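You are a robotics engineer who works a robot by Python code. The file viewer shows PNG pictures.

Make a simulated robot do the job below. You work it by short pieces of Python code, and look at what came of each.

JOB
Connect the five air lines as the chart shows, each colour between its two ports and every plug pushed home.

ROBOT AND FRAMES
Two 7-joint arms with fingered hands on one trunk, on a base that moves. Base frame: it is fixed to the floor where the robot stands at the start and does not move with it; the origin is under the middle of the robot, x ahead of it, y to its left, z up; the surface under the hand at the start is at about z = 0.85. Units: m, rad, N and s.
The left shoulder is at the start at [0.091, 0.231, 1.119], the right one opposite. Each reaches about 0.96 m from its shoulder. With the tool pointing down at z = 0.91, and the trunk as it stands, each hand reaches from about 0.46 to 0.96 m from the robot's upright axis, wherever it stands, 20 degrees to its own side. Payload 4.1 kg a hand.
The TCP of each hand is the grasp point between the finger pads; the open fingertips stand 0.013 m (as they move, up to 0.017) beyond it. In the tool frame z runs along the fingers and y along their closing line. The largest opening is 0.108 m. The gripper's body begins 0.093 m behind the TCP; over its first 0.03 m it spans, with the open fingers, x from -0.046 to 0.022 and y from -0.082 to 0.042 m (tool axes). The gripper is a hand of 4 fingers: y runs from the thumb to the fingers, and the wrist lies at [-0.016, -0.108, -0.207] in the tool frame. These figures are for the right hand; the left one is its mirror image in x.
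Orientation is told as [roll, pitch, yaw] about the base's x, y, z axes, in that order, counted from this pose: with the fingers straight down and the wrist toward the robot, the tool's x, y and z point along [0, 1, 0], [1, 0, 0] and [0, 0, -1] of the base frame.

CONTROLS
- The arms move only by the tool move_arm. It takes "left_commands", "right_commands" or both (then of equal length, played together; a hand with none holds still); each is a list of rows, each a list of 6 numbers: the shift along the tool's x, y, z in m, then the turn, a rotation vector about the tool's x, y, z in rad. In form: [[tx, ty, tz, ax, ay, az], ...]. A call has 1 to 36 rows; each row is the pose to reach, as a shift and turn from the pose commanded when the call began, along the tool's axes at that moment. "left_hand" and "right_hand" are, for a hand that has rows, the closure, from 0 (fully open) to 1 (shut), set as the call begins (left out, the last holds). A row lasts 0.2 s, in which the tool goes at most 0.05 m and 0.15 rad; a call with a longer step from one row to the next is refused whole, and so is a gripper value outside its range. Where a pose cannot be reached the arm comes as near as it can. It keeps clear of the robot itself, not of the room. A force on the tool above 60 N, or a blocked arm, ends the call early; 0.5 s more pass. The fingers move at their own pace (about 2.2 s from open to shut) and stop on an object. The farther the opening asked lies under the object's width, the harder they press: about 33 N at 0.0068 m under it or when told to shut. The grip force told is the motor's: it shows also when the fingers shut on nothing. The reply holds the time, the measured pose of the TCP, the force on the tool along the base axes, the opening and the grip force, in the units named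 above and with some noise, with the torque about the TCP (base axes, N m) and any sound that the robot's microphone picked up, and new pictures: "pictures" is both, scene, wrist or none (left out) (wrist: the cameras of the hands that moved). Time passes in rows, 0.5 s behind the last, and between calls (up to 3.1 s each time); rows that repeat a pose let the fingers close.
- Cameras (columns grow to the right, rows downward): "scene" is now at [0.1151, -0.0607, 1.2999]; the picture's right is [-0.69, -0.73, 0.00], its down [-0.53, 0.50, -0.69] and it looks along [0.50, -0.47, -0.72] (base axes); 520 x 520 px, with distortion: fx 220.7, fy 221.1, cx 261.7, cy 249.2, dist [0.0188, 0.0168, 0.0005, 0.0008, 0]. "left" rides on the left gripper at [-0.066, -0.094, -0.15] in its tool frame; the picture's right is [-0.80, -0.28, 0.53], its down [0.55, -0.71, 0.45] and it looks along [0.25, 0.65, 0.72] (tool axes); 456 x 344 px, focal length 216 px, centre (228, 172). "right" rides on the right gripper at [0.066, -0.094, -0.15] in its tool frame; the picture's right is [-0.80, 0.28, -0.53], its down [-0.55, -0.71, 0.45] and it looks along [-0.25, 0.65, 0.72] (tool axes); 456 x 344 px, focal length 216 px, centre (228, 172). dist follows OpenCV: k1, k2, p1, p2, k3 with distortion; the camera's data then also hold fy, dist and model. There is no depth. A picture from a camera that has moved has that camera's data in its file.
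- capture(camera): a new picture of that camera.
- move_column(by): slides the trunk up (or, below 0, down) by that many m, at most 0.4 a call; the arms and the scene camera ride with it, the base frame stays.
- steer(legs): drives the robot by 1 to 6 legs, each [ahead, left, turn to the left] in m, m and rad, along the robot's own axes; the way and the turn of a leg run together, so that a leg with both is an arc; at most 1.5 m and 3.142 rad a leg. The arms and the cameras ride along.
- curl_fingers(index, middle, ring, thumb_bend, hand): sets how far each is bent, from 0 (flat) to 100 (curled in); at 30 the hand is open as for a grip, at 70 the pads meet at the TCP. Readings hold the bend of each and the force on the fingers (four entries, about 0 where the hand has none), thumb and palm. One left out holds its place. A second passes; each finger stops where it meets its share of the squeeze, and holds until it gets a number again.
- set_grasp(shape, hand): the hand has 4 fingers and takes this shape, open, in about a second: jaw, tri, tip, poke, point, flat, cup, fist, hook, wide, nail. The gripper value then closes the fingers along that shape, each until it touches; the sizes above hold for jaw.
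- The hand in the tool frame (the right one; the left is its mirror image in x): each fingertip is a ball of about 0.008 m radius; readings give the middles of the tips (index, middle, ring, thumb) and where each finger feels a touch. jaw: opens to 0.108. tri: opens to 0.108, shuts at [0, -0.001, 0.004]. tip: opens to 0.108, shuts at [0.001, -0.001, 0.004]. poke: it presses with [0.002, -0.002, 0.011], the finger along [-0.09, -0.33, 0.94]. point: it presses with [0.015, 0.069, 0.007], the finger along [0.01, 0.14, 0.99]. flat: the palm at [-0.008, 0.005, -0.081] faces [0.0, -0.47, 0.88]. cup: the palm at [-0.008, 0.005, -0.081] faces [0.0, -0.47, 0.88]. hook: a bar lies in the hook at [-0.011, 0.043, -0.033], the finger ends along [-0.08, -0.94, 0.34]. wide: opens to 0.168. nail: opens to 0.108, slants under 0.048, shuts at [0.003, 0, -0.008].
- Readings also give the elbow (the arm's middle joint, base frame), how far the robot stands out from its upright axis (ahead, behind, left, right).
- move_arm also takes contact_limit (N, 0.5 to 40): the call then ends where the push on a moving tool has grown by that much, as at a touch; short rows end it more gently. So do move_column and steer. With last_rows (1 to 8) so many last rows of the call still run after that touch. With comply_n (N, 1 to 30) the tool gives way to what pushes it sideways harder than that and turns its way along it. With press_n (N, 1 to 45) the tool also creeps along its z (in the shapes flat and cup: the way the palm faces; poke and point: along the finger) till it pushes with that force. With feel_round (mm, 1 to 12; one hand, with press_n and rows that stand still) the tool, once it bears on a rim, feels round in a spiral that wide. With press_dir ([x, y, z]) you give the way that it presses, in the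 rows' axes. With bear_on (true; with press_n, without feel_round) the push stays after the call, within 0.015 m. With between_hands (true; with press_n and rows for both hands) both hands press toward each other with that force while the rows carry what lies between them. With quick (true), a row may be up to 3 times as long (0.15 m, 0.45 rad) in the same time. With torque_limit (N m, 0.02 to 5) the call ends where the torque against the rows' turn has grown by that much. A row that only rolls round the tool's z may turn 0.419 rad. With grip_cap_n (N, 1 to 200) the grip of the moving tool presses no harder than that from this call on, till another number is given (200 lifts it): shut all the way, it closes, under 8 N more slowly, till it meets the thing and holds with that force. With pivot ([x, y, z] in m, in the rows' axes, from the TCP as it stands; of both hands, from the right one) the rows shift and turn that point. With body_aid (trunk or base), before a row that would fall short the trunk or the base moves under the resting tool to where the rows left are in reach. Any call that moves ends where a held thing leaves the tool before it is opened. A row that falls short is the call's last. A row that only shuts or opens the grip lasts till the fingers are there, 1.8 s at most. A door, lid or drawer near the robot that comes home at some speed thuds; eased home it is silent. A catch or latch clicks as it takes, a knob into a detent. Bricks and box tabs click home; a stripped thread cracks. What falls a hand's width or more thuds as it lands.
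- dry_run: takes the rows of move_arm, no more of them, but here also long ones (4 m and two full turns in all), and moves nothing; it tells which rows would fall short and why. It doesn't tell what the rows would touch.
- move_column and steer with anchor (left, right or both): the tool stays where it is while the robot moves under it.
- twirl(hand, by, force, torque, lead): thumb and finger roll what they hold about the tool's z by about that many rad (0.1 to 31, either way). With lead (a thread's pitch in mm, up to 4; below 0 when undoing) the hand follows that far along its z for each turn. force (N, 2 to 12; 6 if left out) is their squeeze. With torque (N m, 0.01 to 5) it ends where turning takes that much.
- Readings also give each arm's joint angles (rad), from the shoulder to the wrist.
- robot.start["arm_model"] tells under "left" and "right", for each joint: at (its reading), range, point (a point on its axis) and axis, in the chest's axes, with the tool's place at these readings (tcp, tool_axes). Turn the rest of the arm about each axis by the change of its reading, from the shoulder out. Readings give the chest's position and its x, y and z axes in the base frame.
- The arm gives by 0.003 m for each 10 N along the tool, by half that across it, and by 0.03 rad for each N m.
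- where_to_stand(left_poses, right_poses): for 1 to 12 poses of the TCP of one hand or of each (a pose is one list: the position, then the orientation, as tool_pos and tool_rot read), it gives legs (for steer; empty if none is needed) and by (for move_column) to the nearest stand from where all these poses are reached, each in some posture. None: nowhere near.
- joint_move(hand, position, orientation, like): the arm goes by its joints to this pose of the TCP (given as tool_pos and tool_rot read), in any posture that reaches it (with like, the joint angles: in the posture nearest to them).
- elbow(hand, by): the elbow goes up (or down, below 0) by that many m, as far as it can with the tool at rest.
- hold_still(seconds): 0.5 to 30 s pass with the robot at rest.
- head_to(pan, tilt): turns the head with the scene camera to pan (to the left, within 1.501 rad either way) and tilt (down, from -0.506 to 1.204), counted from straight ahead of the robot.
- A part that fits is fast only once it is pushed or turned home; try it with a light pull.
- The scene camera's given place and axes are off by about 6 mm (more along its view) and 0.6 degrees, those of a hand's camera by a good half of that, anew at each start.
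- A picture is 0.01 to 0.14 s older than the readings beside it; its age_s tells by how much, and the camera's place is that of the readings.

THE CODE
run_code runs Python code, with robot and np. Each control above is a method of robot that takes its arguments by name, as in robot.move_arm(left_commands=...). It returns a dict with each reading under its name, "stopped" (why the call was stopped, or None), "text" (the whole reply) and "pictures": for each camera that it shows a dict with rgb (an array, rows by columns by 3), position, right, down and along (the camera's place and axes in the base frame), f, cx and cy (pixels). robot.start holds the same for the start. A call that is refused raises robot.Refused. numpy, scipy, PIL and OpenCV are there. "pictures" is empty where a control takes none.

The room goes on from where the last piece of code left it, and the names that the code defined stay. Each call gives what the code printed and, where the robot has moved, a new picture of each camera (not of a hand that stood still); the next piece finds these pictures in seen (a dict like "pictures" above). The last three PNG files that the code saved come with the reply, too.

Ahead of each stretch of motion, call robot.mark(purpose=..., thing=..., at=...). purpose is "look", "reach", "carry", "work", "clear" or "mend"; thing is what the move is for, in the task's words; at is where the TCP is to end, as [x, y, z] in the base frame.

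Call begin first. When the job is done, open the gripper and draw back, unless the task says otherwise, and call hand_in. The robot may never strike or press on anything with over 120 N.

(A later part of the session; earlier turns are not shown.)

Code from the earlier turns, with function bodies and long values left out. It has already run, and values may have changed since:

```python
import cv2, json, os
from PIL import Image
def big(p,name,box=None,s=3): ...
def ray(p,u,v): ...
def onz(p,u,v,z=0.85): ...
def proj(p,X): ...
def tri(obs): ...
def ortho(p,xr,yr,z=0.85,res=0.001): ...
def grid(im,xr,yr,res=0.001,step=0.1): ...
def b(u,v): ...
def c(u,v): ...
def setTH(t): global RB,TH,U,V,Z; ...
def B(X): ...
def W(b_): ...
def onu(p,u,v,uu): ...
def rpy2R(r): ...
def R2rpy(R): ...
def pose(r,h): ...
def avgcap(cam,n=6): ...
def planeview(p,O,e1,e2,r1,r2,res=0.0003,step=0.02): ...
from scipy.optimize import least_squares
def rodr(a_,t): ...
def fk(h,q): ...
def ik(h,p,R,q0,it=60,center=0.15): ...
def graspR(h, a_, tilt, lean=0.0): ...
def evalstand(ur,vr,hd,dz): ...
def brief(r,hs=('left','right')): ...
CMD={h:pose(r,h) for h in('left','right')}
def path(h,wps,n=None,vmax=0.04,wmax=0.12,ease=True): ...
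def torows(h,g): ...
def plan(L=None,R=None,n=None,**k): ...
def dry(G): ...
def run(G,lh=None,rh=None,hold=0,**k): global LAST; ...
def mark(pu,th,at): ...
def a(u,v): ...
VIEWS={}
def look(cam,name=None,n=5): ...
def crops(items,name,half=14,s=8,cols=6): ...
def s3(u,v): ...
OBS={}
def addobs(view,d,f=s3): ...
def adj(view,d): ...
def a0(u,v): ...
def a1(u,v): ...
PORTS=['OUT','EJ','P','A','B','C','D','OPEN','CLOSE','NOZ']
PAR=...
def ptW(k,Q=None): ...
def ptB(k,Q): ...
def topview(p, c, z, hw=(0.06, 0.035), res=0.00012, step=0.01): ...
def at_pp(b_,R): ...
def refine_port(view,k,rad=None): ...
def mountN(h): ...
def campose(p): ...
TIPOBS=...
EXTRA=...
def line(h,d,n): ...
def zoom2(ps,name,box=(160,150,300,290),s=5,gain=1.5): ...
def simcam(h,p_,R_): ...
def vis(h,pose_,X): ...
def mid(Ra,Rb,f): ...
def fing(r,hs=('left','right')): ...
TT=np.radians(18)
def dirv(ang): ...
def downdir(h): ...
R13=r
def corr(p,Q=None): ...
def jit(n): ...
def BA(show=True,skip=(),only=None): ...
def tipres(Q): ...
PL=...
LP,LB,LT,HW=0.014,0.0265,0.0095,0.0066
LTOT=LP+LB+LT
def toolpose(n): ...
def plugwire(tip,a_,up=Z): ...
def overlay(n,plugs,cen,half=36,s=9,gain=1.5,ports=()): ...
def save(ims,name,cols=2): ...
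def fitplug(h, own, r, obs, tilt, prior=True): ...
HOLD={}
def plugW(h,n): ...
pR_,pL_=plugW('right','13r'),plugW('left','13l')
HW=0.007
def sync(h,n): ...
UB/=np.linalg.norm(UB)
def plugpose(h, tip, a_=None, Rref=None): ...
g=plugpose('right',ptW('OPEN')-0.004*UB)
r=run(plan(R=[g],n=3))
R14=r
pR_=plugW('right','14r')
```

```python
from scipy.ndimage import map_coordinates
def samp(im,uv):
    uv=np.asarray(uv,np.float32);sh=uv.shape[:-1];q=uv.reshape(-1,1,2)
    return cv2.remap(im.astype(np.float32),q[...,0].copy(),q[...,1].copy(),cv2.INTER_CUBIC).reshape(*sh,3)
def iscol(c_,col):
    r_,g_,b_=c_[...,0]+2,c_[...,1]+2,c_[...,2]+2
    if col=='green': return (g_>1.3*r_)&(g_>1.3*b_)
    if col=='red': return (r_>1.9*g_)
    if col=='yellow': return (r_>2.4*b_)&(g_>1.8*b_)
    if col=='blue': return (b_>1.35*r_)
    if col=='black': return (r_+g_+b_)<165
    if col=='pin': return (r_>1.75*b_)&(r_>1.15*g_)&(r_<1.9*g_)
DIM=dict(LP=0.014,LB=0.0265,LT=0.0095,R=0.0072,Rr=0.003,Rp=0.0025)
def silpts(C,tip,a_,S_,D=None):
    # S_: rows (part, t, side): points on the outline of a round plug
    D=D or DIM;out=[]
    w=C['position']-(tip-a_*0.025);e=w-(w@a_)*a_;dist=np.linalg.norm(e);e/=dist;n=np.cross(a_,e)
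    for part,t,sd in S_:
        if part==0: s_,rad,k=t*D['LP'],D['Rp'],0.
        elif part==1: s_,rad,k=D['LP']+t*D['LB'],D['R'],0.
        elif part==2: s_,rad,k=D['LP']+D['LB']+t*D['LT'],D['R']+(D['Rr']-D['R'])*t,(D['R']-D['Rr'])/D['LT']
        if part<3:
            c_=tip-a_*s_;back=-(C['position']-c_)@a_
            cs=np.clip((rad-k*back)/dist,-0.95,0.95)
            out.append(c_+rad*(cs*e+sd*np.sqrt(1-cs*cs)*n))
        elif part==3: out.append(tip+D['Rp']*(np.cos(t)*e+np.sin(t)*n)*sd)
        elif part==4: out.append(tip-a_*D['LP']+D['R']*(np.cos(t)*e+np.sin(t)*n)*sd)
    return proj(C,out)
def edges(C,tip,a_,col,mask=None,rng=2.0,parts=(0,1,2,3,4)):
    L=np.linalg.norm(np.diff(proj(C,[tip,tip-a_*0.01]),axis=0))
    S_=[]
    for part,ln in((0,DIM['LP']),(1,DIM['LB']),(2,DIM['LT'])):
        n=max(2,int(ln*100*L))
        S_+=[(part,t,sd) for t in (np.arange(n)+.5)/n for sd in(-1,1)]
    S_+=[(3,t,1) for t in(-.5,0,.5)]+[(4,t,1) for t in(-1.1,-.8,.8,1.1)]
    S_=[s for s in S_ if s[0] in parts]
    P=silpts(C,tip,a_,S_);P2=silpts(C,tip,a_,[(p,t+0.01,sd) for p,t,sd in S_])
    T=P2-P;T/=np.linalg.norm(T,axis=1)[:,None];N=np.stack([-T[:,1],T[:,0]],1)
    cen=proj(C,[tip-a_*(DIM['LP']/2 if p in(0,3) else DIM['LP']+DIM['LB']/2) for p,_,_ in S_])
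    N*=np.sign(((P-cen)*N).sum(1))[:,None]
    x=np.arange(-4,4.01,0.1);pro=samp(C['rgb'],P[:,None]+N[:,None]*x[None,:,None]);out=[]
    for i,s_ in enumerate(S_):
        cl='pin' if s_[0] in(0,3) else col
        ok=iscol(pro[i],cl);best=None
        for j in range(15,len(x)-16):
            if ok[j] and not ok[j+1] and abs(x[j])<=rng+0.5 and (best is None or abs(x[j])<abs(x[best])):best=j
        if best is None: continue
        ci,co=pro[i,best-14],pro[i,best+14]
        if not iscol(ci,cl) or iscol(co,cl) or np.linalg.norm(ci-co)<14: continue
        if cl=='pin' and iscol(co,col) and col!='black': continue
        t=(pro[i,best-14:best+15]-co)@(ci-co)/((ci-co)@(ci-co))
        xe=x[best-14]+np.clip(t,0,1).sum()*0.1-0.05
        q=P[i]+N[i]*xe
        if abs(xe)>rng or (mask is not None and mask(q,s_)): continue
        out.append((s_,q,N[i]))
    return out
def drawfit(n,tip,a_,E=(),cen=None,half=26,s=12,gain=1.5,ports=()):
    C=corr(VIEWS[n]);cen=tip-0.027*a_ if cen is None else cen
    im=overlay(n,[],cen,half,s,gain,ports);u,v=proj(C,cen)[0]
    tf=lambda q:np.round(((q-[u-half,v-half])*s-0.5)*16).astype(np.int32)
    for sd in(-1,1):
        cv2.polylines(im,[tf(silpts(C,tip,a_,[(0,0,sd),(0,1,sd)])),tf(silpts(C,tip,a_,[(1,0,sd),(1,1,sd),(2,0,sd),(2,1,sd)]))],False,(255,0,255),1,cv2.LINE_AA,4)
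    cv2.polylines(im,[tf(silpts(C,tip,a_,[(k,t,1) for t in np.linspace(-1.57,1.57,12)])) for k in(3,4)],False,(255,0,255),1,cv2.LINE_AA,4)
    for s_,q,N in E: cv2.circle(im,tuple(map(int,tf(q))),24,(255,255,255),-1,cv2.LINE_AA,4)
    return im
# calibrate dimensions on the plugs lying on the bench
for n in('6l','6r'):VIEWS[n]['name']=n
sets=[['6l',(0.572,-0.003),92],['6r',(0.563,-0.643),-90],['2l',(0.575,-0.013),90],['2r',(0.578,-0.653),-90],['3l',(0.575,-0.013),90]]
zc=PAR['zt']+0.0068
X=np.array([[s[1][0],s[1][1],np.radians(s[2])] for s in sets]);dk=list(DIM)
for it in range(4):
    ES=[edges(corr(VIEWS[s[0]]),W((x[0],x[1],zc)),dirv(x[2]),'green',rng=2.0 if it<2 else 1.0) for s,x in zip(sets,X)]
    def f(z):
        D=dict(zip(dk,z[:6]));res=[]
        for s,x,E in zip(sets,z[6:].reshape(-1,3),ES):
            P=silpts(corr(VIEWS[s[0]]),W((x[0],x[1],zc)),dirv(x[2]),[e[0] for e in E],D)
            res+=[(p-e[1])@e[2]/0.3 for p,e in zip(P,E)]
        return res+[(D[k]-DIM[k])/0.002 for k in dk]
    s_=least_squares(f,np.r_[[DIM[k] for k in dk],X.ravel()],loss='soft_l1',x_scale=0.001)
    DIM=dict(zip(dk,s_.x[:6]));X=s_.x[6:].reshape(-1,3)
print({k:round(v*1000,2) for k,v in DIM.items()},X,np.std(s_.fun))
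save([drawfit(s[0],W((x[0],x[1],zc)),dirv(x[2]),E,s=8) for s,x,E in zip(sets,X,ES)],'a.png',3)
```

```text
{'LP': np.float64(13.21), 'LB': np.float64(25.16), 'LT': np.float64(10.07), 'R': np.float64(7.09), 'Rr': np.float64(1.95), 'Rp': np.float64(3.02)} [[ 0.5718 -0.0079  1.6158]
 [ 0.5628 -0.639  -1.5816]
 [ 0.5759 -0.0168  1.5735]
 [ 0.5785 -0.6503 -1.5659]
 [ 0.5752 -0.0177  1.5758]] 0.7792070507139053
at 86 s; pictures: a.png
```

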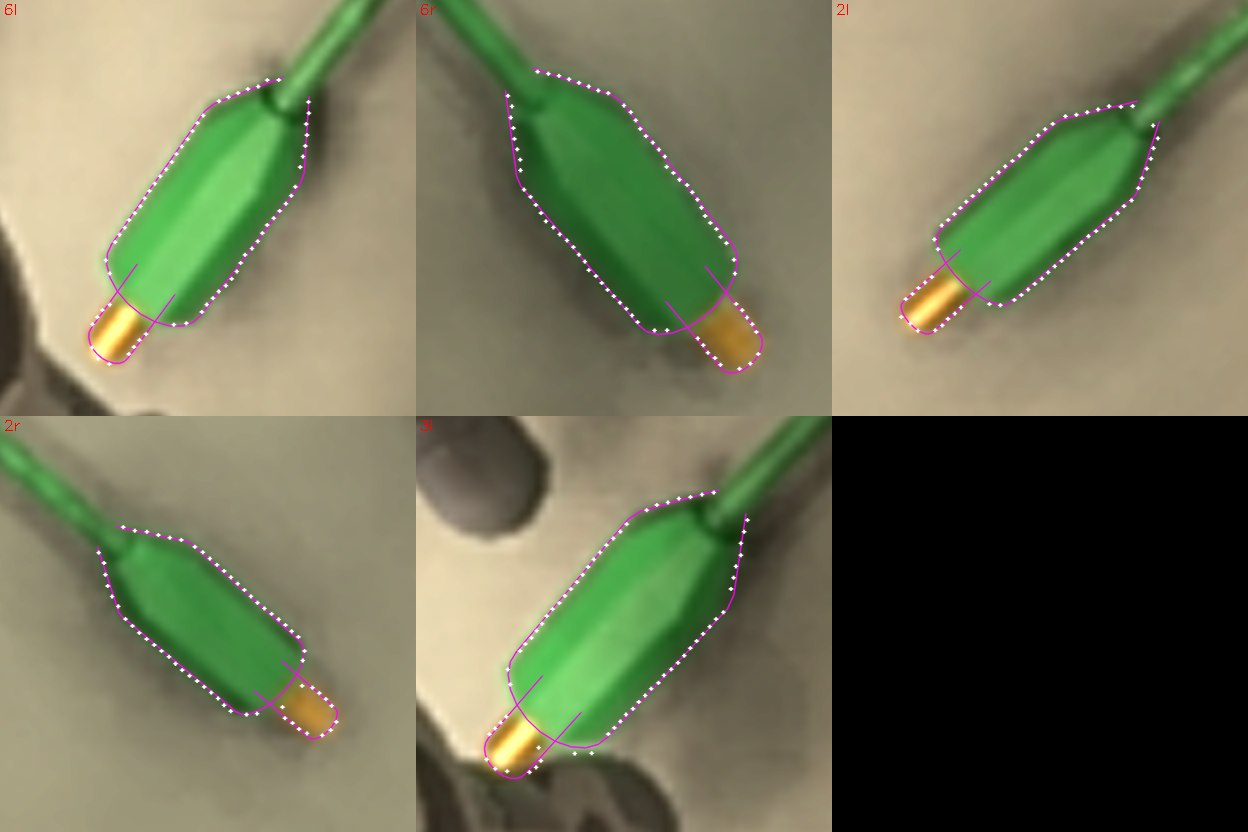

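```python
LTOT=DIM['LP']+DIM['LB']+DIM['LT']
def findring(n,k,rng=0.003):
    C=corr(VIEWS[n]);X=ptW(k);res=0.0002;e=np.arange(-0.015,0.01501,res);A1,A2=np.meshgrid(e,e)
    uv=proj(C,X+A1.reshape(-1,1)*V+A2.reshape(-1,1)*Z).reshape(*A1.shape,2)
    if uv.min()<-3 or uv[...,0].max()>459 or uv[...,1].max()>347: return None
    im=cv2.remap(C['rgb'].astype(np.float32),uv[...,0].astype(np.float32),uv[...,1].astype(np.float32),cv2.INTER_CUBIC)
    g=(im[...,0]-im[...,2]);g=np.clip(g,np.percentile(g,30),np.percentile(g,93))
    m=int(rng/res);rr=np.hypot(A1,A2)[m:-m,m:-m]
    T=np.exp(-((rr-0.0093)/0.0012)**2)-0.45*np.exp(-((rr-0.0068)/0.0012)**2)-0.3*np.exp(-((rr-0.0118)/0.001)**2)
    cc=cv2.matchTemplate(g.astype(np.float32),T.astype(np.float32),cv2.TM_CCOEFF_NORMED)
    i,j=np.unravel_index(cc.argmax(),cc.shape)
    return proj(C,X+(j-m)*res*V+(i-m)*res*Z)[0],float(cc.max()),np.array([j-m,i-m])*res*1000
for n,ks in(('3r',['OPEN','CLOSE']),('3l',['EJ']),('2r',['OPEN','CLOSE','NOZ']),('13l',['P','A','B','C','D','OPEN']),('13r',['CLOSE','P','A'])):
    for k in ks:
        o=findring(n,k);print(n,k,(o[0]-OBS[(n,k)]).round(2),round(o[1],2),o[2])
def portobs(n,thr=0.55):
    out=[]
    C=corr(VIEWS[n])
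    for k in PORTS:
        d=ptW(k)-C['position']
        if d@C['along']<0.03 or np.linalg.norm(d)>0.42: continue
        o=findring(n,k)
        if o and o[1]>thr and np.abs(o[2]).max()<2.9: out.append((k,o[0],o[1]))
    return out
def thumbmask(n,h,r):
    C=corr(VIEWS[n]);p_,R_=toolpose(n);ft=np.array(r[h+'_fingertips'])[3]
    c_=proj(C,p_+R_@ft)[0];c2=np.array([244.5,226.]) if h=='right' else np.array([210.,226.])
    return lambda q,s_: np.linalg.norm(q-c_)<11.5 or np.linalg.norm(q-c2)<14.5 or s_[0] in(0,3,4)
def fitplug2(h,pairs,r,col,tilt,x0=None,name='a.png',port=None,manual=()):
    # pairs: list of (own view, other view or None), all with the same grip
    ft=np.array(r[h+'_fingertips']);m=(ft[0]+ft[3])/2
    s_=-1 if h=='right' else 1
    a0=np.array([s_*np.cos(tilt),0,np.sin(tilt)]);d0=np.array([-s_*np.sin(tilt),0,np.cos(tilt)]);y0=np.array([0,1.,0])
    def mk(x):
        a_=a0+x[3]*y0+x[4]*d0;a_/=np.linalg.norm(a_);return m+x[1]*y0+x[2]*d0+x[0]*a_,a_
    vs=[v for pr_ in pairs for v in pr_ if v]
    for v in vs:
        VIEWS[v]['name']=v
        for i in range(3):PAR[f'j{v}_{i}']=0.
    PO={v:portobs(v) for v in vs};C0={v:corr(VIEWS[v]) for v in vs};TP={o:campose(VIEWS[o]) for o,_ in pairs}
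    z=np.r_[x0 if x0 is not None else [0.031,0,0.0025,0,0],np.zeros(3*len(vs))]
    def un(z):
        J={v:z[5+3*i:8+3*i] for i,v in enumerate(vs)};t,a_=mk(z)
        return J,{v:dict(C0[v],position=C0[v]['position']+J[v]) for v in vs},{v:(TP[o][0]+J[o]+TP[o][1]@t,TP[o][1]@a_) for o,w in pairs for v in(o,w) if v}
    for it in range(-1,5):
        J,C,PLG=un(z);ES={v:[] for v in vs}
        if it>=0:
          for o,w in pairs:
            rg=2.5 if it<2 else 1.2
            ES[o]=edges(C[o],*PLG[o],col,thumbmask(o,h,r),rg)
            if w: ES[w]=edges(C[w],*PLG[w],col,None,min(rg,1.6),parts=(0,2,3))
        def f(z):
            J,C,PLG=un(z);res=[z[1]/0.0008,(z[2]-0.0025)/0.002,(z[0]-0.031)/0.005,z[3]/0.06,z[4]/0.15]+list(z[5:]/0.0007)
            for v in vs:
                for k,uv,q in PO[v]: res+=list((proj(C[v],ptW(k))[0]-uv)/0.35)
                if ES[v]:
                    P=silpts(C[v],*PLG[v],[e[0] for e in ES[v]]);res+=[(p-e[1])@e[2]/0.6 for p,e in zip(P,ES[v])]
            for v,dd,uv,sg in manual: res+=list((proj(C[v],PLG[v][0]-dd*PLG[v][1])[0]-uv)/sg)
            return res
        s=least_squares(f,z,loss='soft_l1',x_scale=np.r_[.001,.001,.001,.03,.03,[.001]*(len(z)-5)]);z=s.x
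    J,C,PLG=un(z)
    for v in vs:
        for i in range(3):PAR[f'j{v}_{i}']=J[v][i]
    sd=np.sqrt(np.diag(np.linalg.inv(s.jac.T@s.jac)))
    HOLD[h]=mk(z);HX[h]=z[:5];o=pairs[-1][0]
    print(h,'ahead,y,down',(z[:3]*1000).round(1),'yaw,pitchdown',np.degrees(z[3:5]).round(1),'±',np.degrees(sd[3:5]).round(1),'tipB',B(PLG[o][0]),'aB',B(PLG[o][1]).round(3))
    print({v:((B(J[v])*1000).round(1).tolist(),[k for k,_,_ in PO[v]]) for v in vs})
    if port: print('tip - port (u,v,z mm)',(B(PLG[o][0]-ptW(port))*1000).round(1))
    if name: save([drawfit(v,*PLG[v],ES[v],ports=[port] if port else (),half=26,s=10) for v in vs],name,2)
HX={}
fitplug2('right',[('13r','13l'),('14r','14l')],R14,'green',TT,x0=[0.033,0,0.003,0,0],port='OPEN')
```

```text
Traceback (most recent call last):
  File "code38", line 16, in <module>
    o=findring(n,k);print(n,k,(o[0]-OBS[(n,k)]).round(2),round(o[1],2),o[2])
                               ~^^^
TypeError: 'NoneType' object is not subscriptable
at 86 s; pictures: none, as the robot has not moved
```

```python
def findring(n,k,rng=0.003):
    C=corr(VIEWS[n]);X=ptW(k);res=0.0002;e=np.arange(-0.015,0.01501,res);A1,A2=np.meshgrid(e,e)
    c0=proj(C,X)[0]
    if c0.min()<8 or c0[0]>447 or c0[1]>335: return None
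    uv=proj(C,X+A1.reshape(-1,1)*V+A2.reshape(-1,1)*Z).reshape(*A1.shape,2)
    im=cv2.remap(C['rgb'].astype(np.float32),uv[...,0].astype(np.float32),uv[...,1].astype(np.float32),cv2.INTER_CUBIC,borderMode=cv2.BORDER_REPLICATE)
    g=(im[...,0]-im[...,2]);g=np.clip(g,np.percentile(g,30),np.percentile(g,93))
    m=int(rng/res);rr=np.hypot(A1,A2)[m:-m,m:-m]
    T=np.exp(-((rr-0.0093)/0.0012)**2)-0.45*np.exp(-((rr-0.0068)/0.0012)**2)-0.3*np.exp(-((rr-0.0118)/0.001)**2)
    cc=cv2.matchTemplate(g.astype(np.float32),T.astype(np.float32),cv2.TM_CCOEFF_NORMED)
    i,j=np.unravel_index(cc.argmax(),cc.shape)
    return proj(C,X+(j-m)*res*V+(i-m)*res*Z)[0],float(cc.max()),np.array([j-m,i-m])*res*1000
for n,ks in(('3r',['OPEN','CLOSE']),('3l',['EJ']),('2r',['OPEN','CLOSE','NOZ']),('13l',['P','A','B','C','D','OPEN']),('13r',['CLOSE','P','A'])):
    for k in ks:
        o=findring(n,k)
        if o:print(n,k,(o[0]-OBS[(n,k)]).round(2),round(o[1],2),o[2])
def portobs(n,thr=0.5):
    out=[]
    C=corr(VIEWS[n])
    for k in PORTS:
        d=ptW(k)-C['position']
        if d@C['along']<0.03 or np.linalg.norm(d)>0.42: continue
        o=findring(n,k)
        if o and o[1]>thr and np.abs(o[2]).max()<2.9: out.append((k,o[0],o[1]))
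    return out
def thumbmask(n,h,r):
    C=corr(VIEWS[n]);p_,R_=toolpose(n);ft=np.array(r[h+'_fingertips'])[3]
    c_=proj(C,p_+R_@ft)[0];c2=np.array([244.5,226.]) if h=='right' else np.array([210.,226.])
    return lambda q,s_: np.linalg.norm(q-c_)<11.5 or np.linalg.norm(q-c2)<14.5 or s_[0] in(0,3,4)
def fitplug2(h,pairs,r,col,tilt,x0=None,name='a.png',port=None,manual=()):
    ft=np.array(r[h+'_fingertips']);m=(ft[0]+ft[3])/2
    s_=-1 if h=='right' else 1
    a0=np.array([s_*np.cos(tilt),0,np.sin(tilt)]);d0=np.array([-s_*np.sin(tilt),0,np.cos(tilt)]);y0=np.array([0,1.,0])
    def mk(x):
        a_=a0+x[3]*y0+x[4]*d0;a_/=np.linalg.norm(a_);return m+x[1]*y0+x[2]*d0+x[0]*a_,a_
    vs=[v for pr_ in pairs for v in pr_ if v]
    for v in vs:
        VIEWS[v]['name']=v
        for i in range(3):PAR[f'j{v}_{i}']=0.
    PO={v:portobs(v) for v in vs};C0={v:corr(VIEWS[v]) for v in vs};TP={o:campose(VIEWS[o]) for o,_ in pairs}
    z=np.r_[x0 if x0 is not None else [0.031,0,0.0025,0,0],np.zeros(3*len(vs))]
    def un(z):
        J={v:z[5+3*i:8+3*i] for i,v in enumerate(vs)};t,a_=mk(z)
        return J,{v:dict(C0[v],position=C0[v]['position']+J[v]) for v in vs},{v:(TP[o][0]+J[o]+TP[o][1]@t,TP[o][1]@a_) for o,w in pairs for v in(o,w) if v}
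    for it in range(-1,5):
        J,C,PLG=un(z);ES={v:[] for v in vs}
        if it>=0:
          for o,w in pairs:
            rg=2.5 if it<2 else 1.2
            ES[o]=edges(C[o],*PLG[o],col,thumbmask(o,h,r),rg)
            if w: ES[w]=edges(C[w],*PLG[w],col,None,min(rg,1.6),parts=(0,2,3))
        z00=z.copy()
        def f(z):
            J,C,PLG=un(z);res=[z[1]/0.0008,(z[2]-0.0025)/0.002,(z[0]-0.031)/0.005,z[3]/0.06,z[4]/0.15]+list(z[5:]/0.0007)
            if it<0: res+=list((z[:5]-z00[:5])/0.0003)
            for v in vs:
                for k,uv,q in PO[v]: res+=list((proj(C[v],ptW(k))[0]-uv)/0.35)
                if ES[v]:
                    P=silpts(C[v],*PLG[v],[e[0] for e in ES[v]]);res+=[(p-e[1])@e[2]/0.6 for p,e in zip(P,ES[v])]
            for v,dd,uv,sg in manual: res+=list((proj(C[v],PLG[v][0]-dd*PLG[v][1])[0]-uv)/sg)
            return res
        s=least_squares(f,z,loss='soft_l1',x_scale=np.r_[.001,.001,.001,.03,.03,[.001]*(len(z)-5)]);z=s.x
    J,C,PLG=un(z)
    for v in vs:
        for i in range(3):PAR[f'j{v}_{i}']=J[v][i]
    sd=np.sqrt(np.diag(np.linalg.inv(s.jac.T@s.jac)))
    HOLD[h]=mk(z);HX[h]=z[:5];o=pairs[-1][0]
    print(h,'ahead,y,down',(z[:3]*1000).round(1),'yaw,pitchdown',np.degrees(z[3:5]).round(1),'±',np.degrees(sd[3:5]).round(1),'tipB',B(PLG[o][0]),'aB',B(PLG[o][1]).round(3))
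    print({v:((B(J[v])*1000).round(1).tolist(),[k for k,_,_ in PO[v]]) for v in vs})
    if port: print('tip - port (u,v,z mm)',(B(PLG[o][0]-ptW(port))*1000).round(1))
    if name: save([drawfit(v,*PLG[v],ES[v],ports=[port] if port else (),half=26,s=10) for v in vs],name,2)
HX={}
fitplug2('right',[('13r','13l'),('14r','14l')],R14,'green',TT,x0=[0.032,0,0.003,0,0],port='OPEN')
```

```text
3r OPEN [ 0.09 -0.05] 0.85 [0.  0.2]
3r CLOSE [-0.01  0.08] 0.81 [-0.2  0. ]
3l EJ [-0.24  0.08] 0.77 [0.2 0.2]
2r OPEN [0.04 0.06] 0.69 [ 0.  -0.4]
2r CLOSE [-0.07  0.18] 0.63 [-0.2 -0.6]
2r NOZ [-0.22  0.17] 0.47 [-0.2 -0.6]
13l P [ 0.24 -0.57] 0.7 [-0.4 -0.4]
13l A [-0.06 -0.25] 0.64 [-0.4 -0.4]
13l B [ 0.11 -0.32] 0.56 [-0.2 -0.4]
13l C [-0.18 -0.06] 0.31 [ 0.  -0.4]
13l D [0.93 0.39] 0.2 [ 0.  -0.2]
13l OPEN [-0.01  0.22] 0.37 [0.4 0.2]
13r CLOSE [-0.08 -0.15] 0.79 [ 0.2 -0.2]
13r P [-0.15  0.23] 0.3 [ 0.  -0.2]
13r A [-0.02 -0.  ] 0.35 [-0.4  0. ]
right ahead,y,down [31.3 -0.1  3.2] yaw,pitchdown [ 0.5 -1. ] ± [0.7 0.6] tipB [ 0.6461 -0.4965  0.9045] aB [0.996 0.066 0.059]
{'13r': ([0.1, -0.2, 0.0], ['CLOSE']), '13l': ([0.1, 0.4, -0.1], ['P', 'A', 'B']), '14r': ([-0.2, 0.1, -0.9], ['CLOSE']), '14l': ([-0.1, 0.5, 0.1], ['P', 'A', 'B'])}
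tip - port (u,v,z mm) [-6.9  3.2  3.4]
at 86 s; pictures: a.png
```

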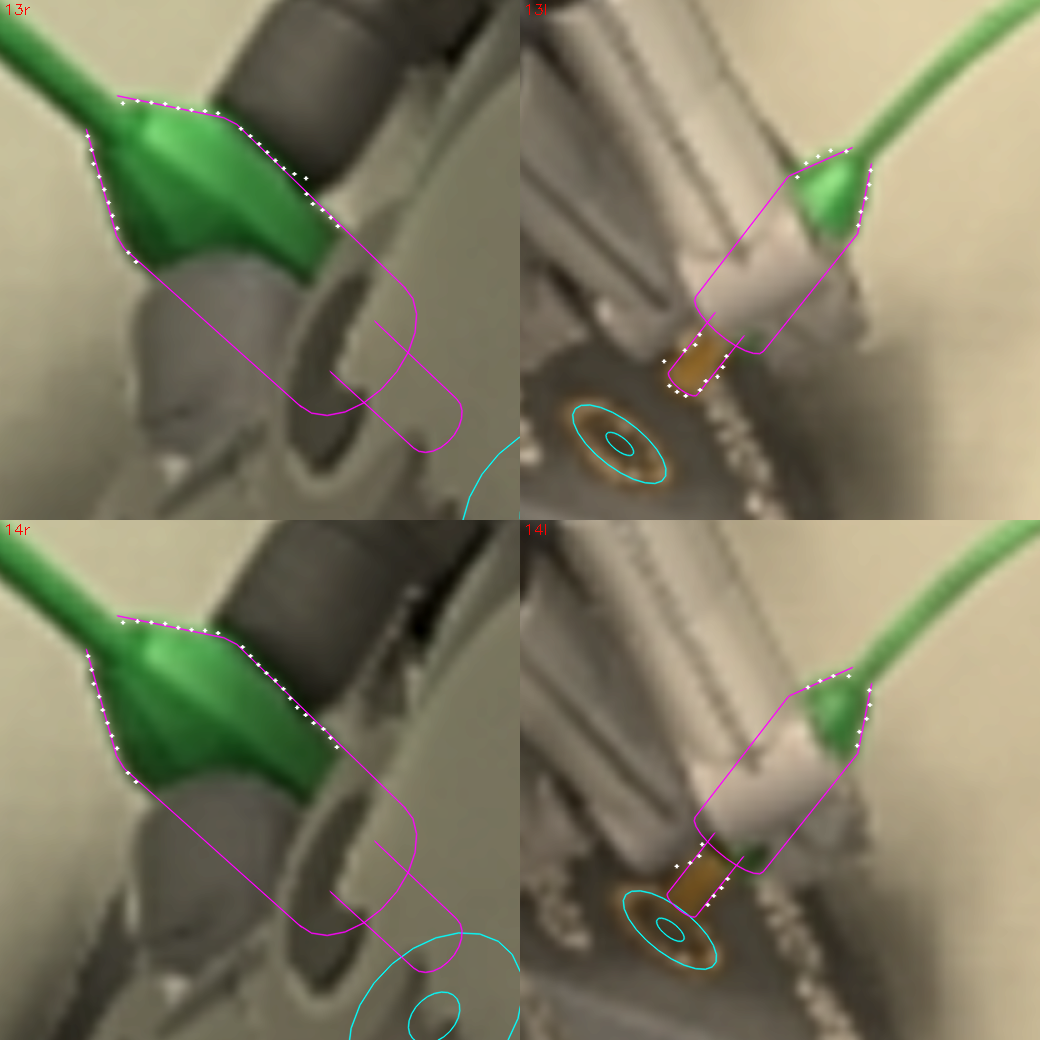

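```python
sync('right','14r')
g=plugpose('right',ptW('OPEN')-0.003*UB)
r=run(plan(R=[g],n=3));brief(r,['right'])
pl=look('left','15l');pr=look('right','15r');R15=r
fitplug2('right',[('14r','14l'),('15r','15l')],r,'green',TT,x0=HX['right'],port='OPEN')
```

```text
t 87.5 stopped None
right B [ 0.6232 -0.4996  0.8976] rpy [-0.297, -0.007, 1.213] F(uvz) [0.9 0.8 0.1] w 0.0091 gf 8.7 q [0.831, 1.058, -1.056, 1.517, 1.85, -0.792, -1.356] elbow [ 0.27 -0.71  1.22]
right ahead,y,down [31.4 -0.1  3.2] yaw,pitchdown [-0.1 -1.6] ± [0.8 0.8] tipB [ 0.6496 -0.5004  0.9007] aB [ 1.    -0.012  0.008]
{'14r': ([-0.1, 0.1, -0.9], ['CLOSE']), '14l': ([-0.2, 0.5, 0.1], ['P', 'A', 'B']), '15r': ([-0.3, 0.8, 0.1], ['CLOSE']), '15l': ([0.0, 0.3, -0.0], ['P', 'A', 'B'])}
tip - port (u,v,z mm) [-3.4 -0.7 -0.4]
at 87 s; pictures: scene, right, a.png
```

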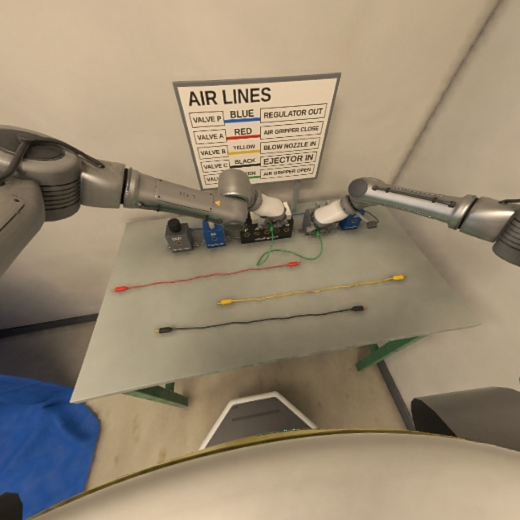

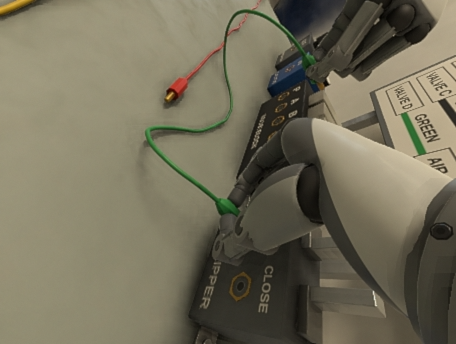

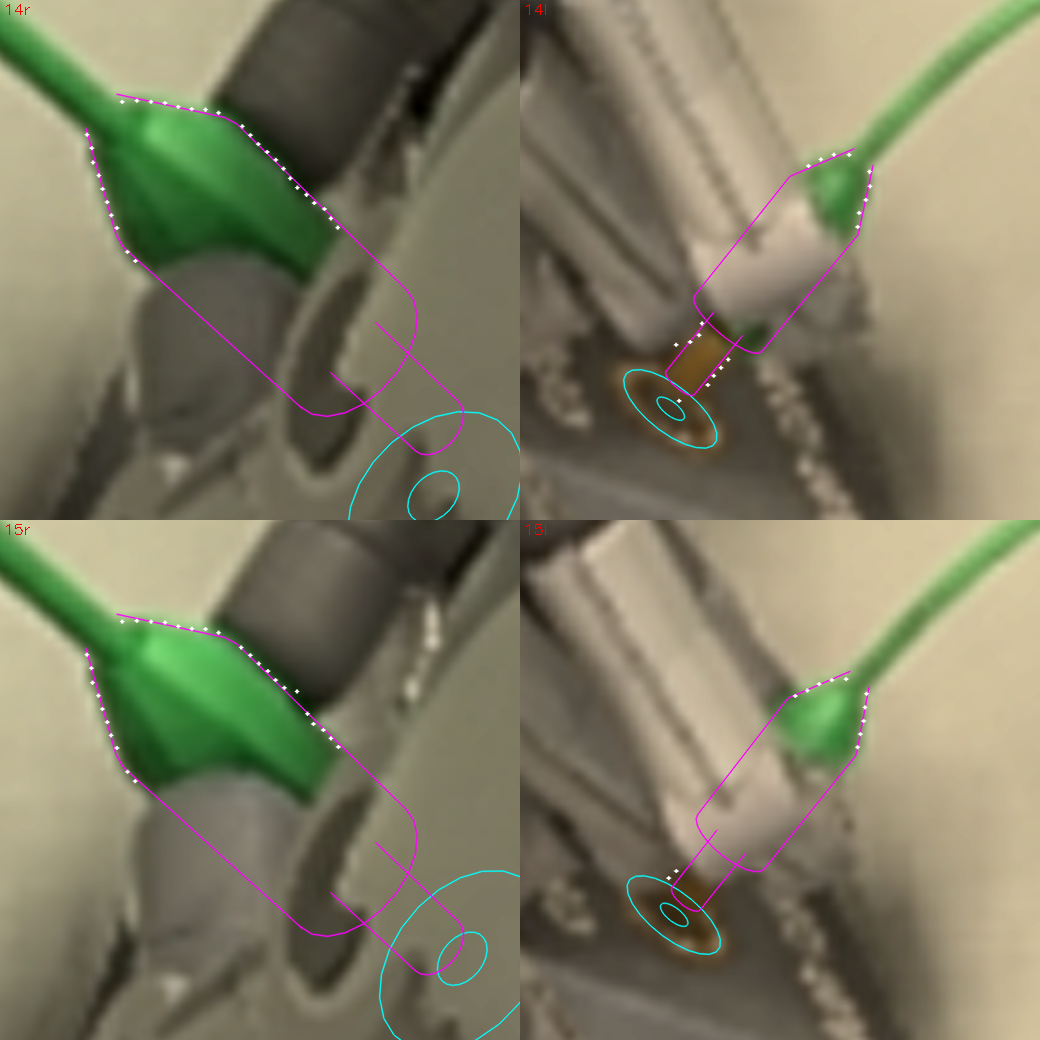

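```python
sync('right','15r')
def pushrows(h,port,depth,step=0.0015,lat=1.0):
    p0,Rs=CMD[h];tip=p0+Rs@HOLD[h][0];e=ptW(port)-tip;d=e@UB;e=(e-d*UB)*lat;tot=d+depth;n=int(np.ceil(abs(tot)/step))
    return {h:[(p0+UB*tot*(i+1)/n+e*min(1,(i+1)/2),Rs) for i in range(n)]}
def tiprel(h,r,port):
    p_,R_=pose(r,h);return (B(p_+R_@HOLD[h][0]-ptW(port))*1000).round(1)
def sounds(r): return [l for l in r['text'].split('\n') if 'sound' in l or 'click' in l or 'heard' in l]
G=pushrows('right','OPEN',0.016)
mark('work','green plug into air gripper OPEN',G['right'][-1][0])
r=run(G,contact_limit=4);brief(r,['right']);fing(r,['right']);print(tiprel('right',r,'OPEN'),sounds(r),r['right_wrist_torque'])
pl=look('left','16l');pr=look('right','16r')
fitplug2('right',[('16r','16l')],r,'green',TT,x0=HX['right'],port='OPEN')
```

```text
t 89.1 stopped stopped in row 6 (right hand): the force on the tool changed by as much as was asked; the commanded pose now lies on the row's line, as far along as the tool got
right B [ 0.6274 -0.4995  0.899 ] rpy [-0.301, -0.006, 1.213] F(uvz) [-2.  -1.2  0.7] w 0.0093 gf 16.0 q [0.834, 1.047, -1.051, 1.501, 1.852, -0.798, -1.363] elbow [ 0.27 -0.71  1.22]
right [14.1, 0.1, 2.4, 0.0, 14.4, 0.1] [0.003, 0.0123, -0.0081] [0.0021, -0.012, -0.0083] [[0.0022, 0.0084, -0.0065], None, [-0.0371, 0.0187, -0.0347], [0.0009, -0.006, -0.0058]]
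[1.3 0.4 2. ] [] [0.01, -0.11, 0.0]
right ahead,y,down [31.8  0.3  3.1] yaw,pitchdown [-1.3 -2.4] ± [1.2 1.2] tipB [ 0.6533 -0.5008  0.9031] aB [ 0.999 -0.03   0.028]
{'16r': ([0.2, 0.5, 0.1], ['CLOSE']), '16l': ([-0.1, 0.3, 0.2], ['P', 'A', 'B'])}
tip - port (u,v,z mm) [ 0.3 -1.1  2. ]
at 89 s; pictures: scene, right, a.png
```

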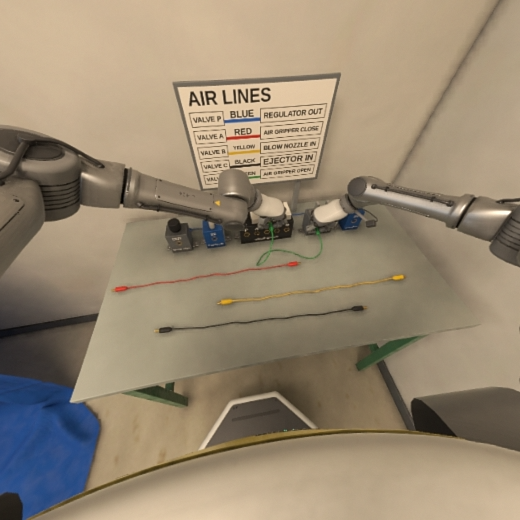

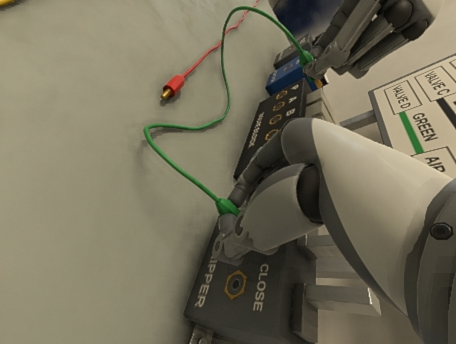

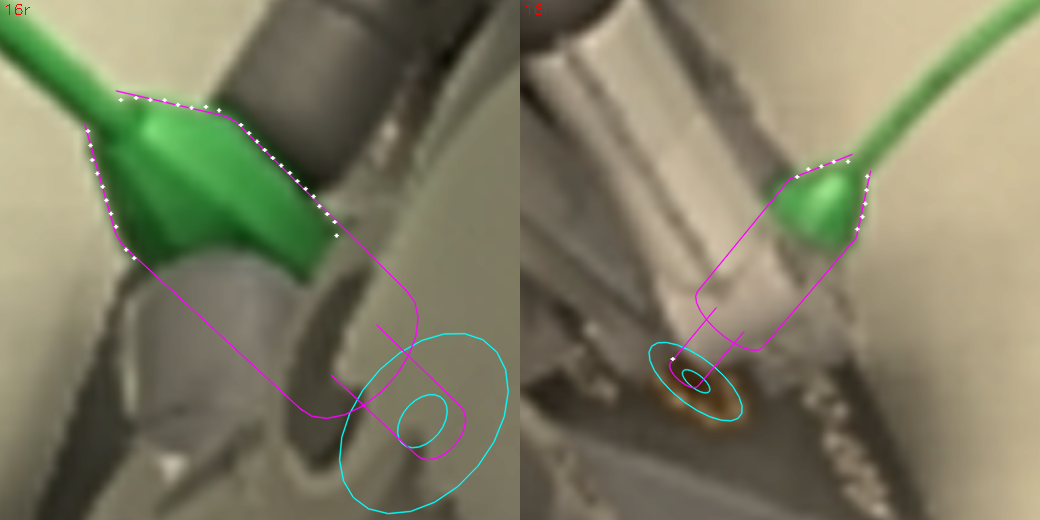

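```python
fitplug2('right',[('14r','14l'),('15r','15l'),('16r','16l')],R15,'green',TT,x0=HX['right'],port='OPEN',name=None)
sync('right','16r')
def updir(deg): return np.cos(np.radians(deg))*UB+np.sin(np.radians(deg))*Z
g=plugpose('right',ptW('OPEN')-0.0015*UB,updir(6))
mark('mend','green plug at air gripper OPEN',g[0])
r=run(plan(R=[g],n=3));brief(r,['right']);fing(r,['right'])
pl=look('left','17l');pr=look('right','17r')
fitplug2('right',[('14r','14l'),('17r','17l')],r,'green',TT,x0=HX['right'],port='OPEN')
```

```text
right ahead,y,down [31.4 -0.1  3.2] yaw,pitchdown [-0.4 -1.7] ± [0.7 0.7] tipB [ 0.6533 -0.5002  0.9026] aB [ 1.    -0.014  0.017]
{'14r': ([-0.1, 0.2, -1.0], ['CLOSE']), '14l': ([-0.2, 0.5, 0.1], ['P', 'A', 'B']), '15r': ([-0.3, 0.8, 0.1], ['CLOSE']), '15l': ([0.0, 0.3, -0.0], ['P', 'A', 'B']), '16r': ([0.1, 0.4, 0.3], ['CLOSE']), '16l': ([-0.1, 0.3, 0.1], ['P', 'A', 'B'])}
tip - port (u,v,z mm) [ 0.3 -0.5  1.5]
t 90.3 stopped None
right B [ 0.627  -0.5004  0.8945] rpy [-0.384, 0.002, 1.226] F(uvz) [-2.1  0.8 -0.5] w 0.0096 gf 9.5 q [0.796, 1.072, -1.049, 1.562, 1.796, -0.712, -1.381] elbow [ 0.25 -0.71  1.22]
right [8.4, 0.0, 0.0, 0.0, 7.8, 0.1] [0.0027, 0.0127, -0.0089] [0.0021, -0.012, -0.0083] [[0.0028, 0.0077, -0.0089], None, None, [0.0016, -0.0059, -0.0065]]
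right ahead,y,down [31.6  0.2  3.9] yaw,pitchdown [ 0.8 -0.8] ± [0.7 0.6] tipB [ 0.6515 -0.4989  0.9005] aB [0.996 0.02  0.083]
{'14r': ([-0.3, 0.1, -0.8], ['CLOSE']), '14l': ([-0.1, 0.5, 0.1], ['P', 'A', 'B']), '17r': ([-0.4, 0.1, -1.1], ['CLOSE']), '17l': ([-0.1, 0.4, 0.1], ['P', 'A', 'B'])}
tip - port (u,v,z mm) [-1.5  0.8 -0.6]
at 90 s; pictures: scene, right, a.png
```

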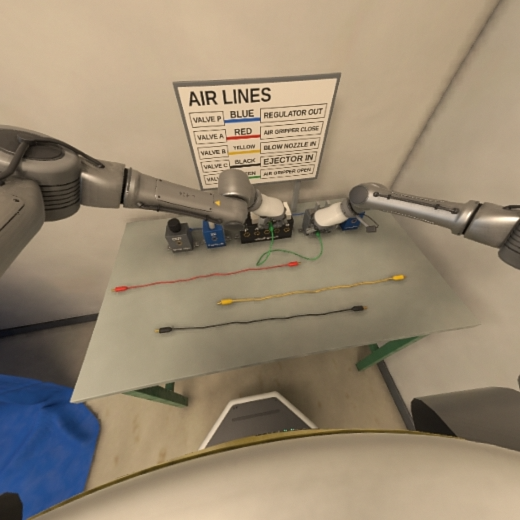

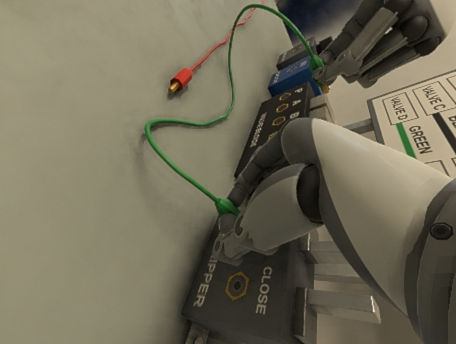

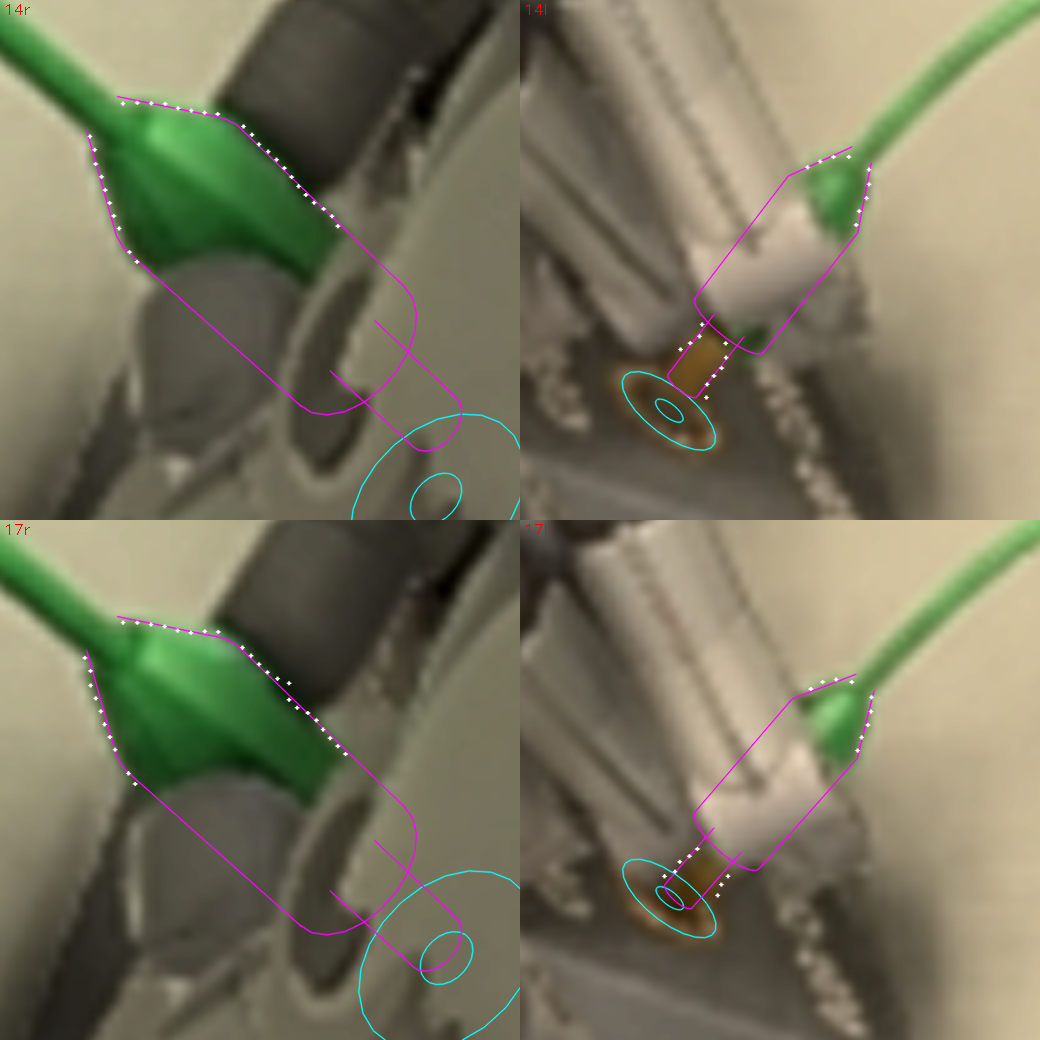

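```python
sync('right','17r')
G=pushrows('right','OPEN',0.0055,step=0.0012,lat=0.4)
mark('work','green plug into air gripper OPEN',G['right'][-1][0])
r=run(G,contact_limit=4,hold=2);brief(r,['right']);fing(r,['right']);print(tiprel('right',r,'OPEN'),sounds(r),r['right_wrist_torque'],r.get('right_mean force'))
pl=look('left','18l');pr=look('right','18r')
fitplug2('right',[('18r','18l')],r,'green',TT,x0=HX['right'],port='OPEN')
```

```text
t 91.6 stopped stopped in row 4 (right hand): the force on the tool changed by as much as was asked; the commanded pose now lies on the row's line, as far along as the tool got
right B [ 0.6267 -0.5     0.8947] rpy [-0.384, 0.002, 1.225] F(uvz) [ 0.3 -0.8  0. ] w 0.01 gf 16.6 q [0.794, 1.068, -1.045, 1.559, 1.796, -0.714, -1.382] elbow [ 0.26 -0.71  1.22]
right [12.9, 0.0, 0.0, 0.1, 13.2, 0.1] [0.0038, 0.012, -0.0071] [0.0021, -0.012, -0.0083] [[0.003, 0.0083, -0.0069], None, None, [0.0018, -0.0066, -0.007]]
[ 0.   0.8 -0.6] [] [-0.04, -0.03, -0.02] None
right ahead,y,down [31.3  0.4  2.9] yaw,pitchdown [ 2.6 -2.2] ± [0.9 1. ] tipB [ 0.6525 -0.4987  0.9004] aB [0.993 0.05  0.109]
{'18r': ([-0.0, 0.0, -1.0], ['CLOSE']), '18l': ([-0.1, 0.4, 0.1], ['P', 'A', 'B'])}
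tip - port (u,v,z mm) [-0.5  1.  -0.7]
at 92 s; pictures: scene, a.png
```

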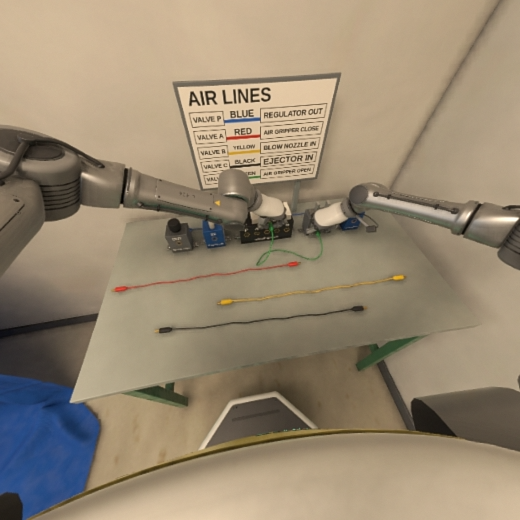

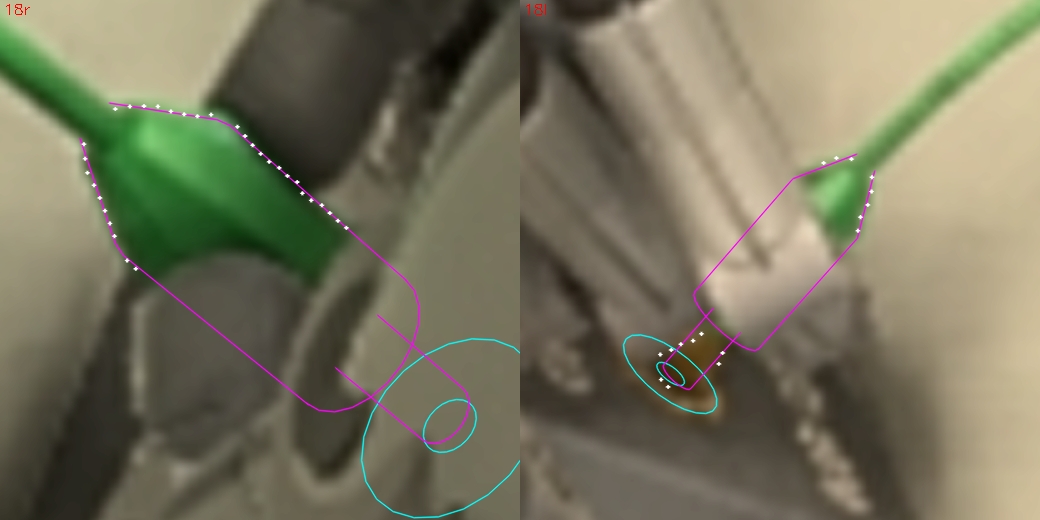

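```python
sync('right','18r')
def udir(h): return [float(x) for x in CMD[h][1].T@UB]
r=run(line('right',(0,0,0),3),press_n=5,press_dir=udir('right'),feel_round=3)
brief(r,['right']);fing(r,['right']);print(tiprel('right',r,'OPEN'),sounds(r),r['right_wrist_torque'],r.get('right_mean force'))
print([l for l in r['text'].split('\n') if not l.startswith(('left_','right_'))])
pl=look('left','19l');pr=look('right','19r')
fitplug2('right',[('19r','19l')],r,'green',TT,x0=HX['right'],port='OPEN')
```

```text
t 109.4 stopped None
right B [ 0.6322 -0.5056  0.893 ] rpy [-0.388, 0.0, 1.237] F(uvz) [-3.8 -2.9 -1.5] w 0.0084 gf 19.7 q [0.773, 1.047, -0.995, 1.522, 1.799, -0.757, -1.426] elbow [ 0.25 -0.71  1.21]
right [17.0, 0.1, 2.4, 0.0, 19.3, 0.0] [0.0066, 0.0111, -0.0079] [0.0021, -0.0107, -0.0085] [[0.0047, 0.0066, -0.0048], None, [-0.0376, 0.0177, -0.0359], [-0.0004, -0.0052, -0.0047]]
[ 4.8 -3.6 -1.5] [] [-0.02, -0.1, 0.01] [-3.17, -0.09, -0.68]
['t: 109.4', "right joints allow a turn about the tool's z of: [0.349, -3.665]", 'the right tool went since the first touch: [0.0006, -0.006, -0.0012]', 'trunk travel left (down, up): [-0.831, 0.109]', 'robot x, y, heading: [-0.0998, -0.1511, -0.363]', 'stands out: [0.706, 0.289, 0.338, 0.605]', 'chest position: [-0.0969, -0.1565, 1.3243]', 'chest axes: [[0.9351, -0.3543, -0.0044], [0.3543, 0.9351, 0.0022], [0.0033, -0.0036, 1.0]]', 'head pan, tilt: [-0.148, 0.901]']
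right ahead,y,down [31.  -0.4  4.4] yaw,pitchdown [  9.4 -12.8] ± [0.8 1. ] tipB [ 0.6538 -0.5004  0.9027] aB [0.942 0.174 0.286]
{'19r': ([-0.9, 0.4, -1.4], ['CLOSE']), '19l': ([-0.0, 0.4, 0.0], ['P', 'A', 'B'])}
tip - port (u,v,z mm) [ 0.8 -0.7  1.6]
at 109 s; pictures: scene, right, a.png
```

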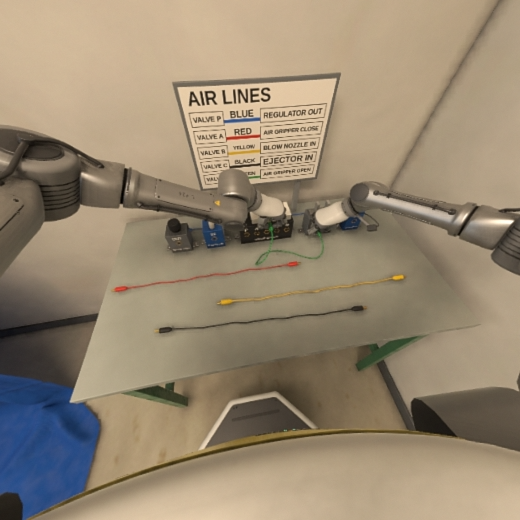

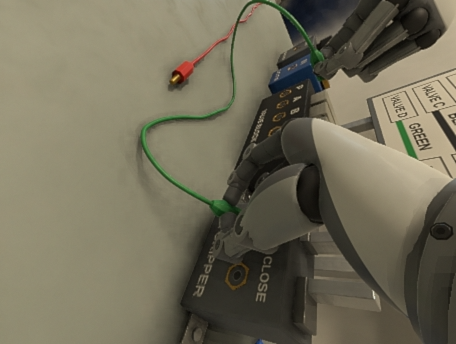

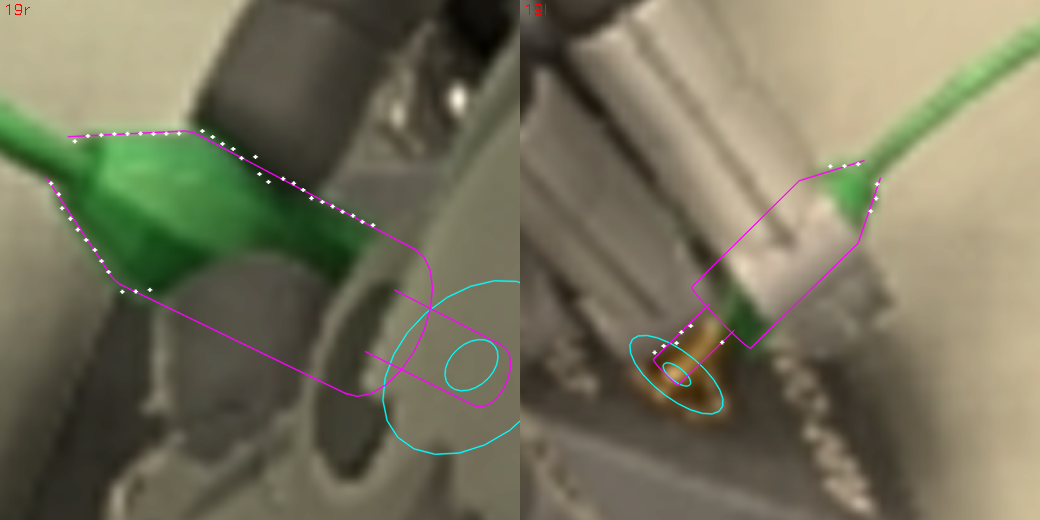

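```python
sync('right','19r')
t_,a_=HOLD['right'];cT=t_-a_*HX['right'][0]
p0,Rs=CMD['right'];c0=p0+Rs@cT;print(B(c0-ptW('OPEN'))*1000)
R1=graspR('right',UB,np.radians(29))
c1=ptW('OPEN')+UB*((c0-ptW('OPEN'))@UB+0.0003)
G=plan(R=[(c1-R1@cT,R1)],n=7)
mark('mend','green plug at air gripper OPEN',G['right'][-1][0])
r=run(G,contact_limit=7,hold=2);brief(r,['right']);fing(r,['right']);print(r.get('right_mean force'),sounds(r))
pl=look('left','20l');pr=look('right','20r')
fitplug2('right',[('20r','20l')],r,'green',np.radians(29),x0=[0.031,0,0.004,0.03,-0.02],port='OPEN')
```

```text
[-28.4163  -6.1223  -7.3   ]
t 111.7 stopped None
right B [ 0.633  -0.5025  0.9001] rpy [-0.5, 0.001, 1.217] F(uvz) [-4.2 -8.7 -3.2] w 0.0077 gf 20.0 q [0.728, 1.087, -1.0, 1.632, 1.686, -0.614, -1.365] elbow [ 0.24 -0.72  1.21]
right [14.2, 0.0, 0.0, 0.0, 24.7, 0.0] [0.0066, 0.0111, -0.0079] [0.0016, -0.0113, -0.0091] [[0.0061, 0.007, -0.0059], None, None, [-0.0015, -0.0059, -0.0021]]
[-5.77, -5.72, -3.39] []
right ahead,y,down [32.6  0.1  6.6] yaw,pitchdown [ 0.4 -5.6] ± [1.6 1.8] tipB [ 0.6579 -0.5016  0.9005] aB [0.996 0.001 0.091]
{'20r': ([0.6, 0.2, 0.2], ['CLOSE']), '20l': ([-0.1, 0.4, 0.0], ['P', 'A', 'B'])}
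tip - port (u,v,z mm) [ 4.9 -1.9 -0.6]
at 112 s; pictures: scene, right, a.png
```

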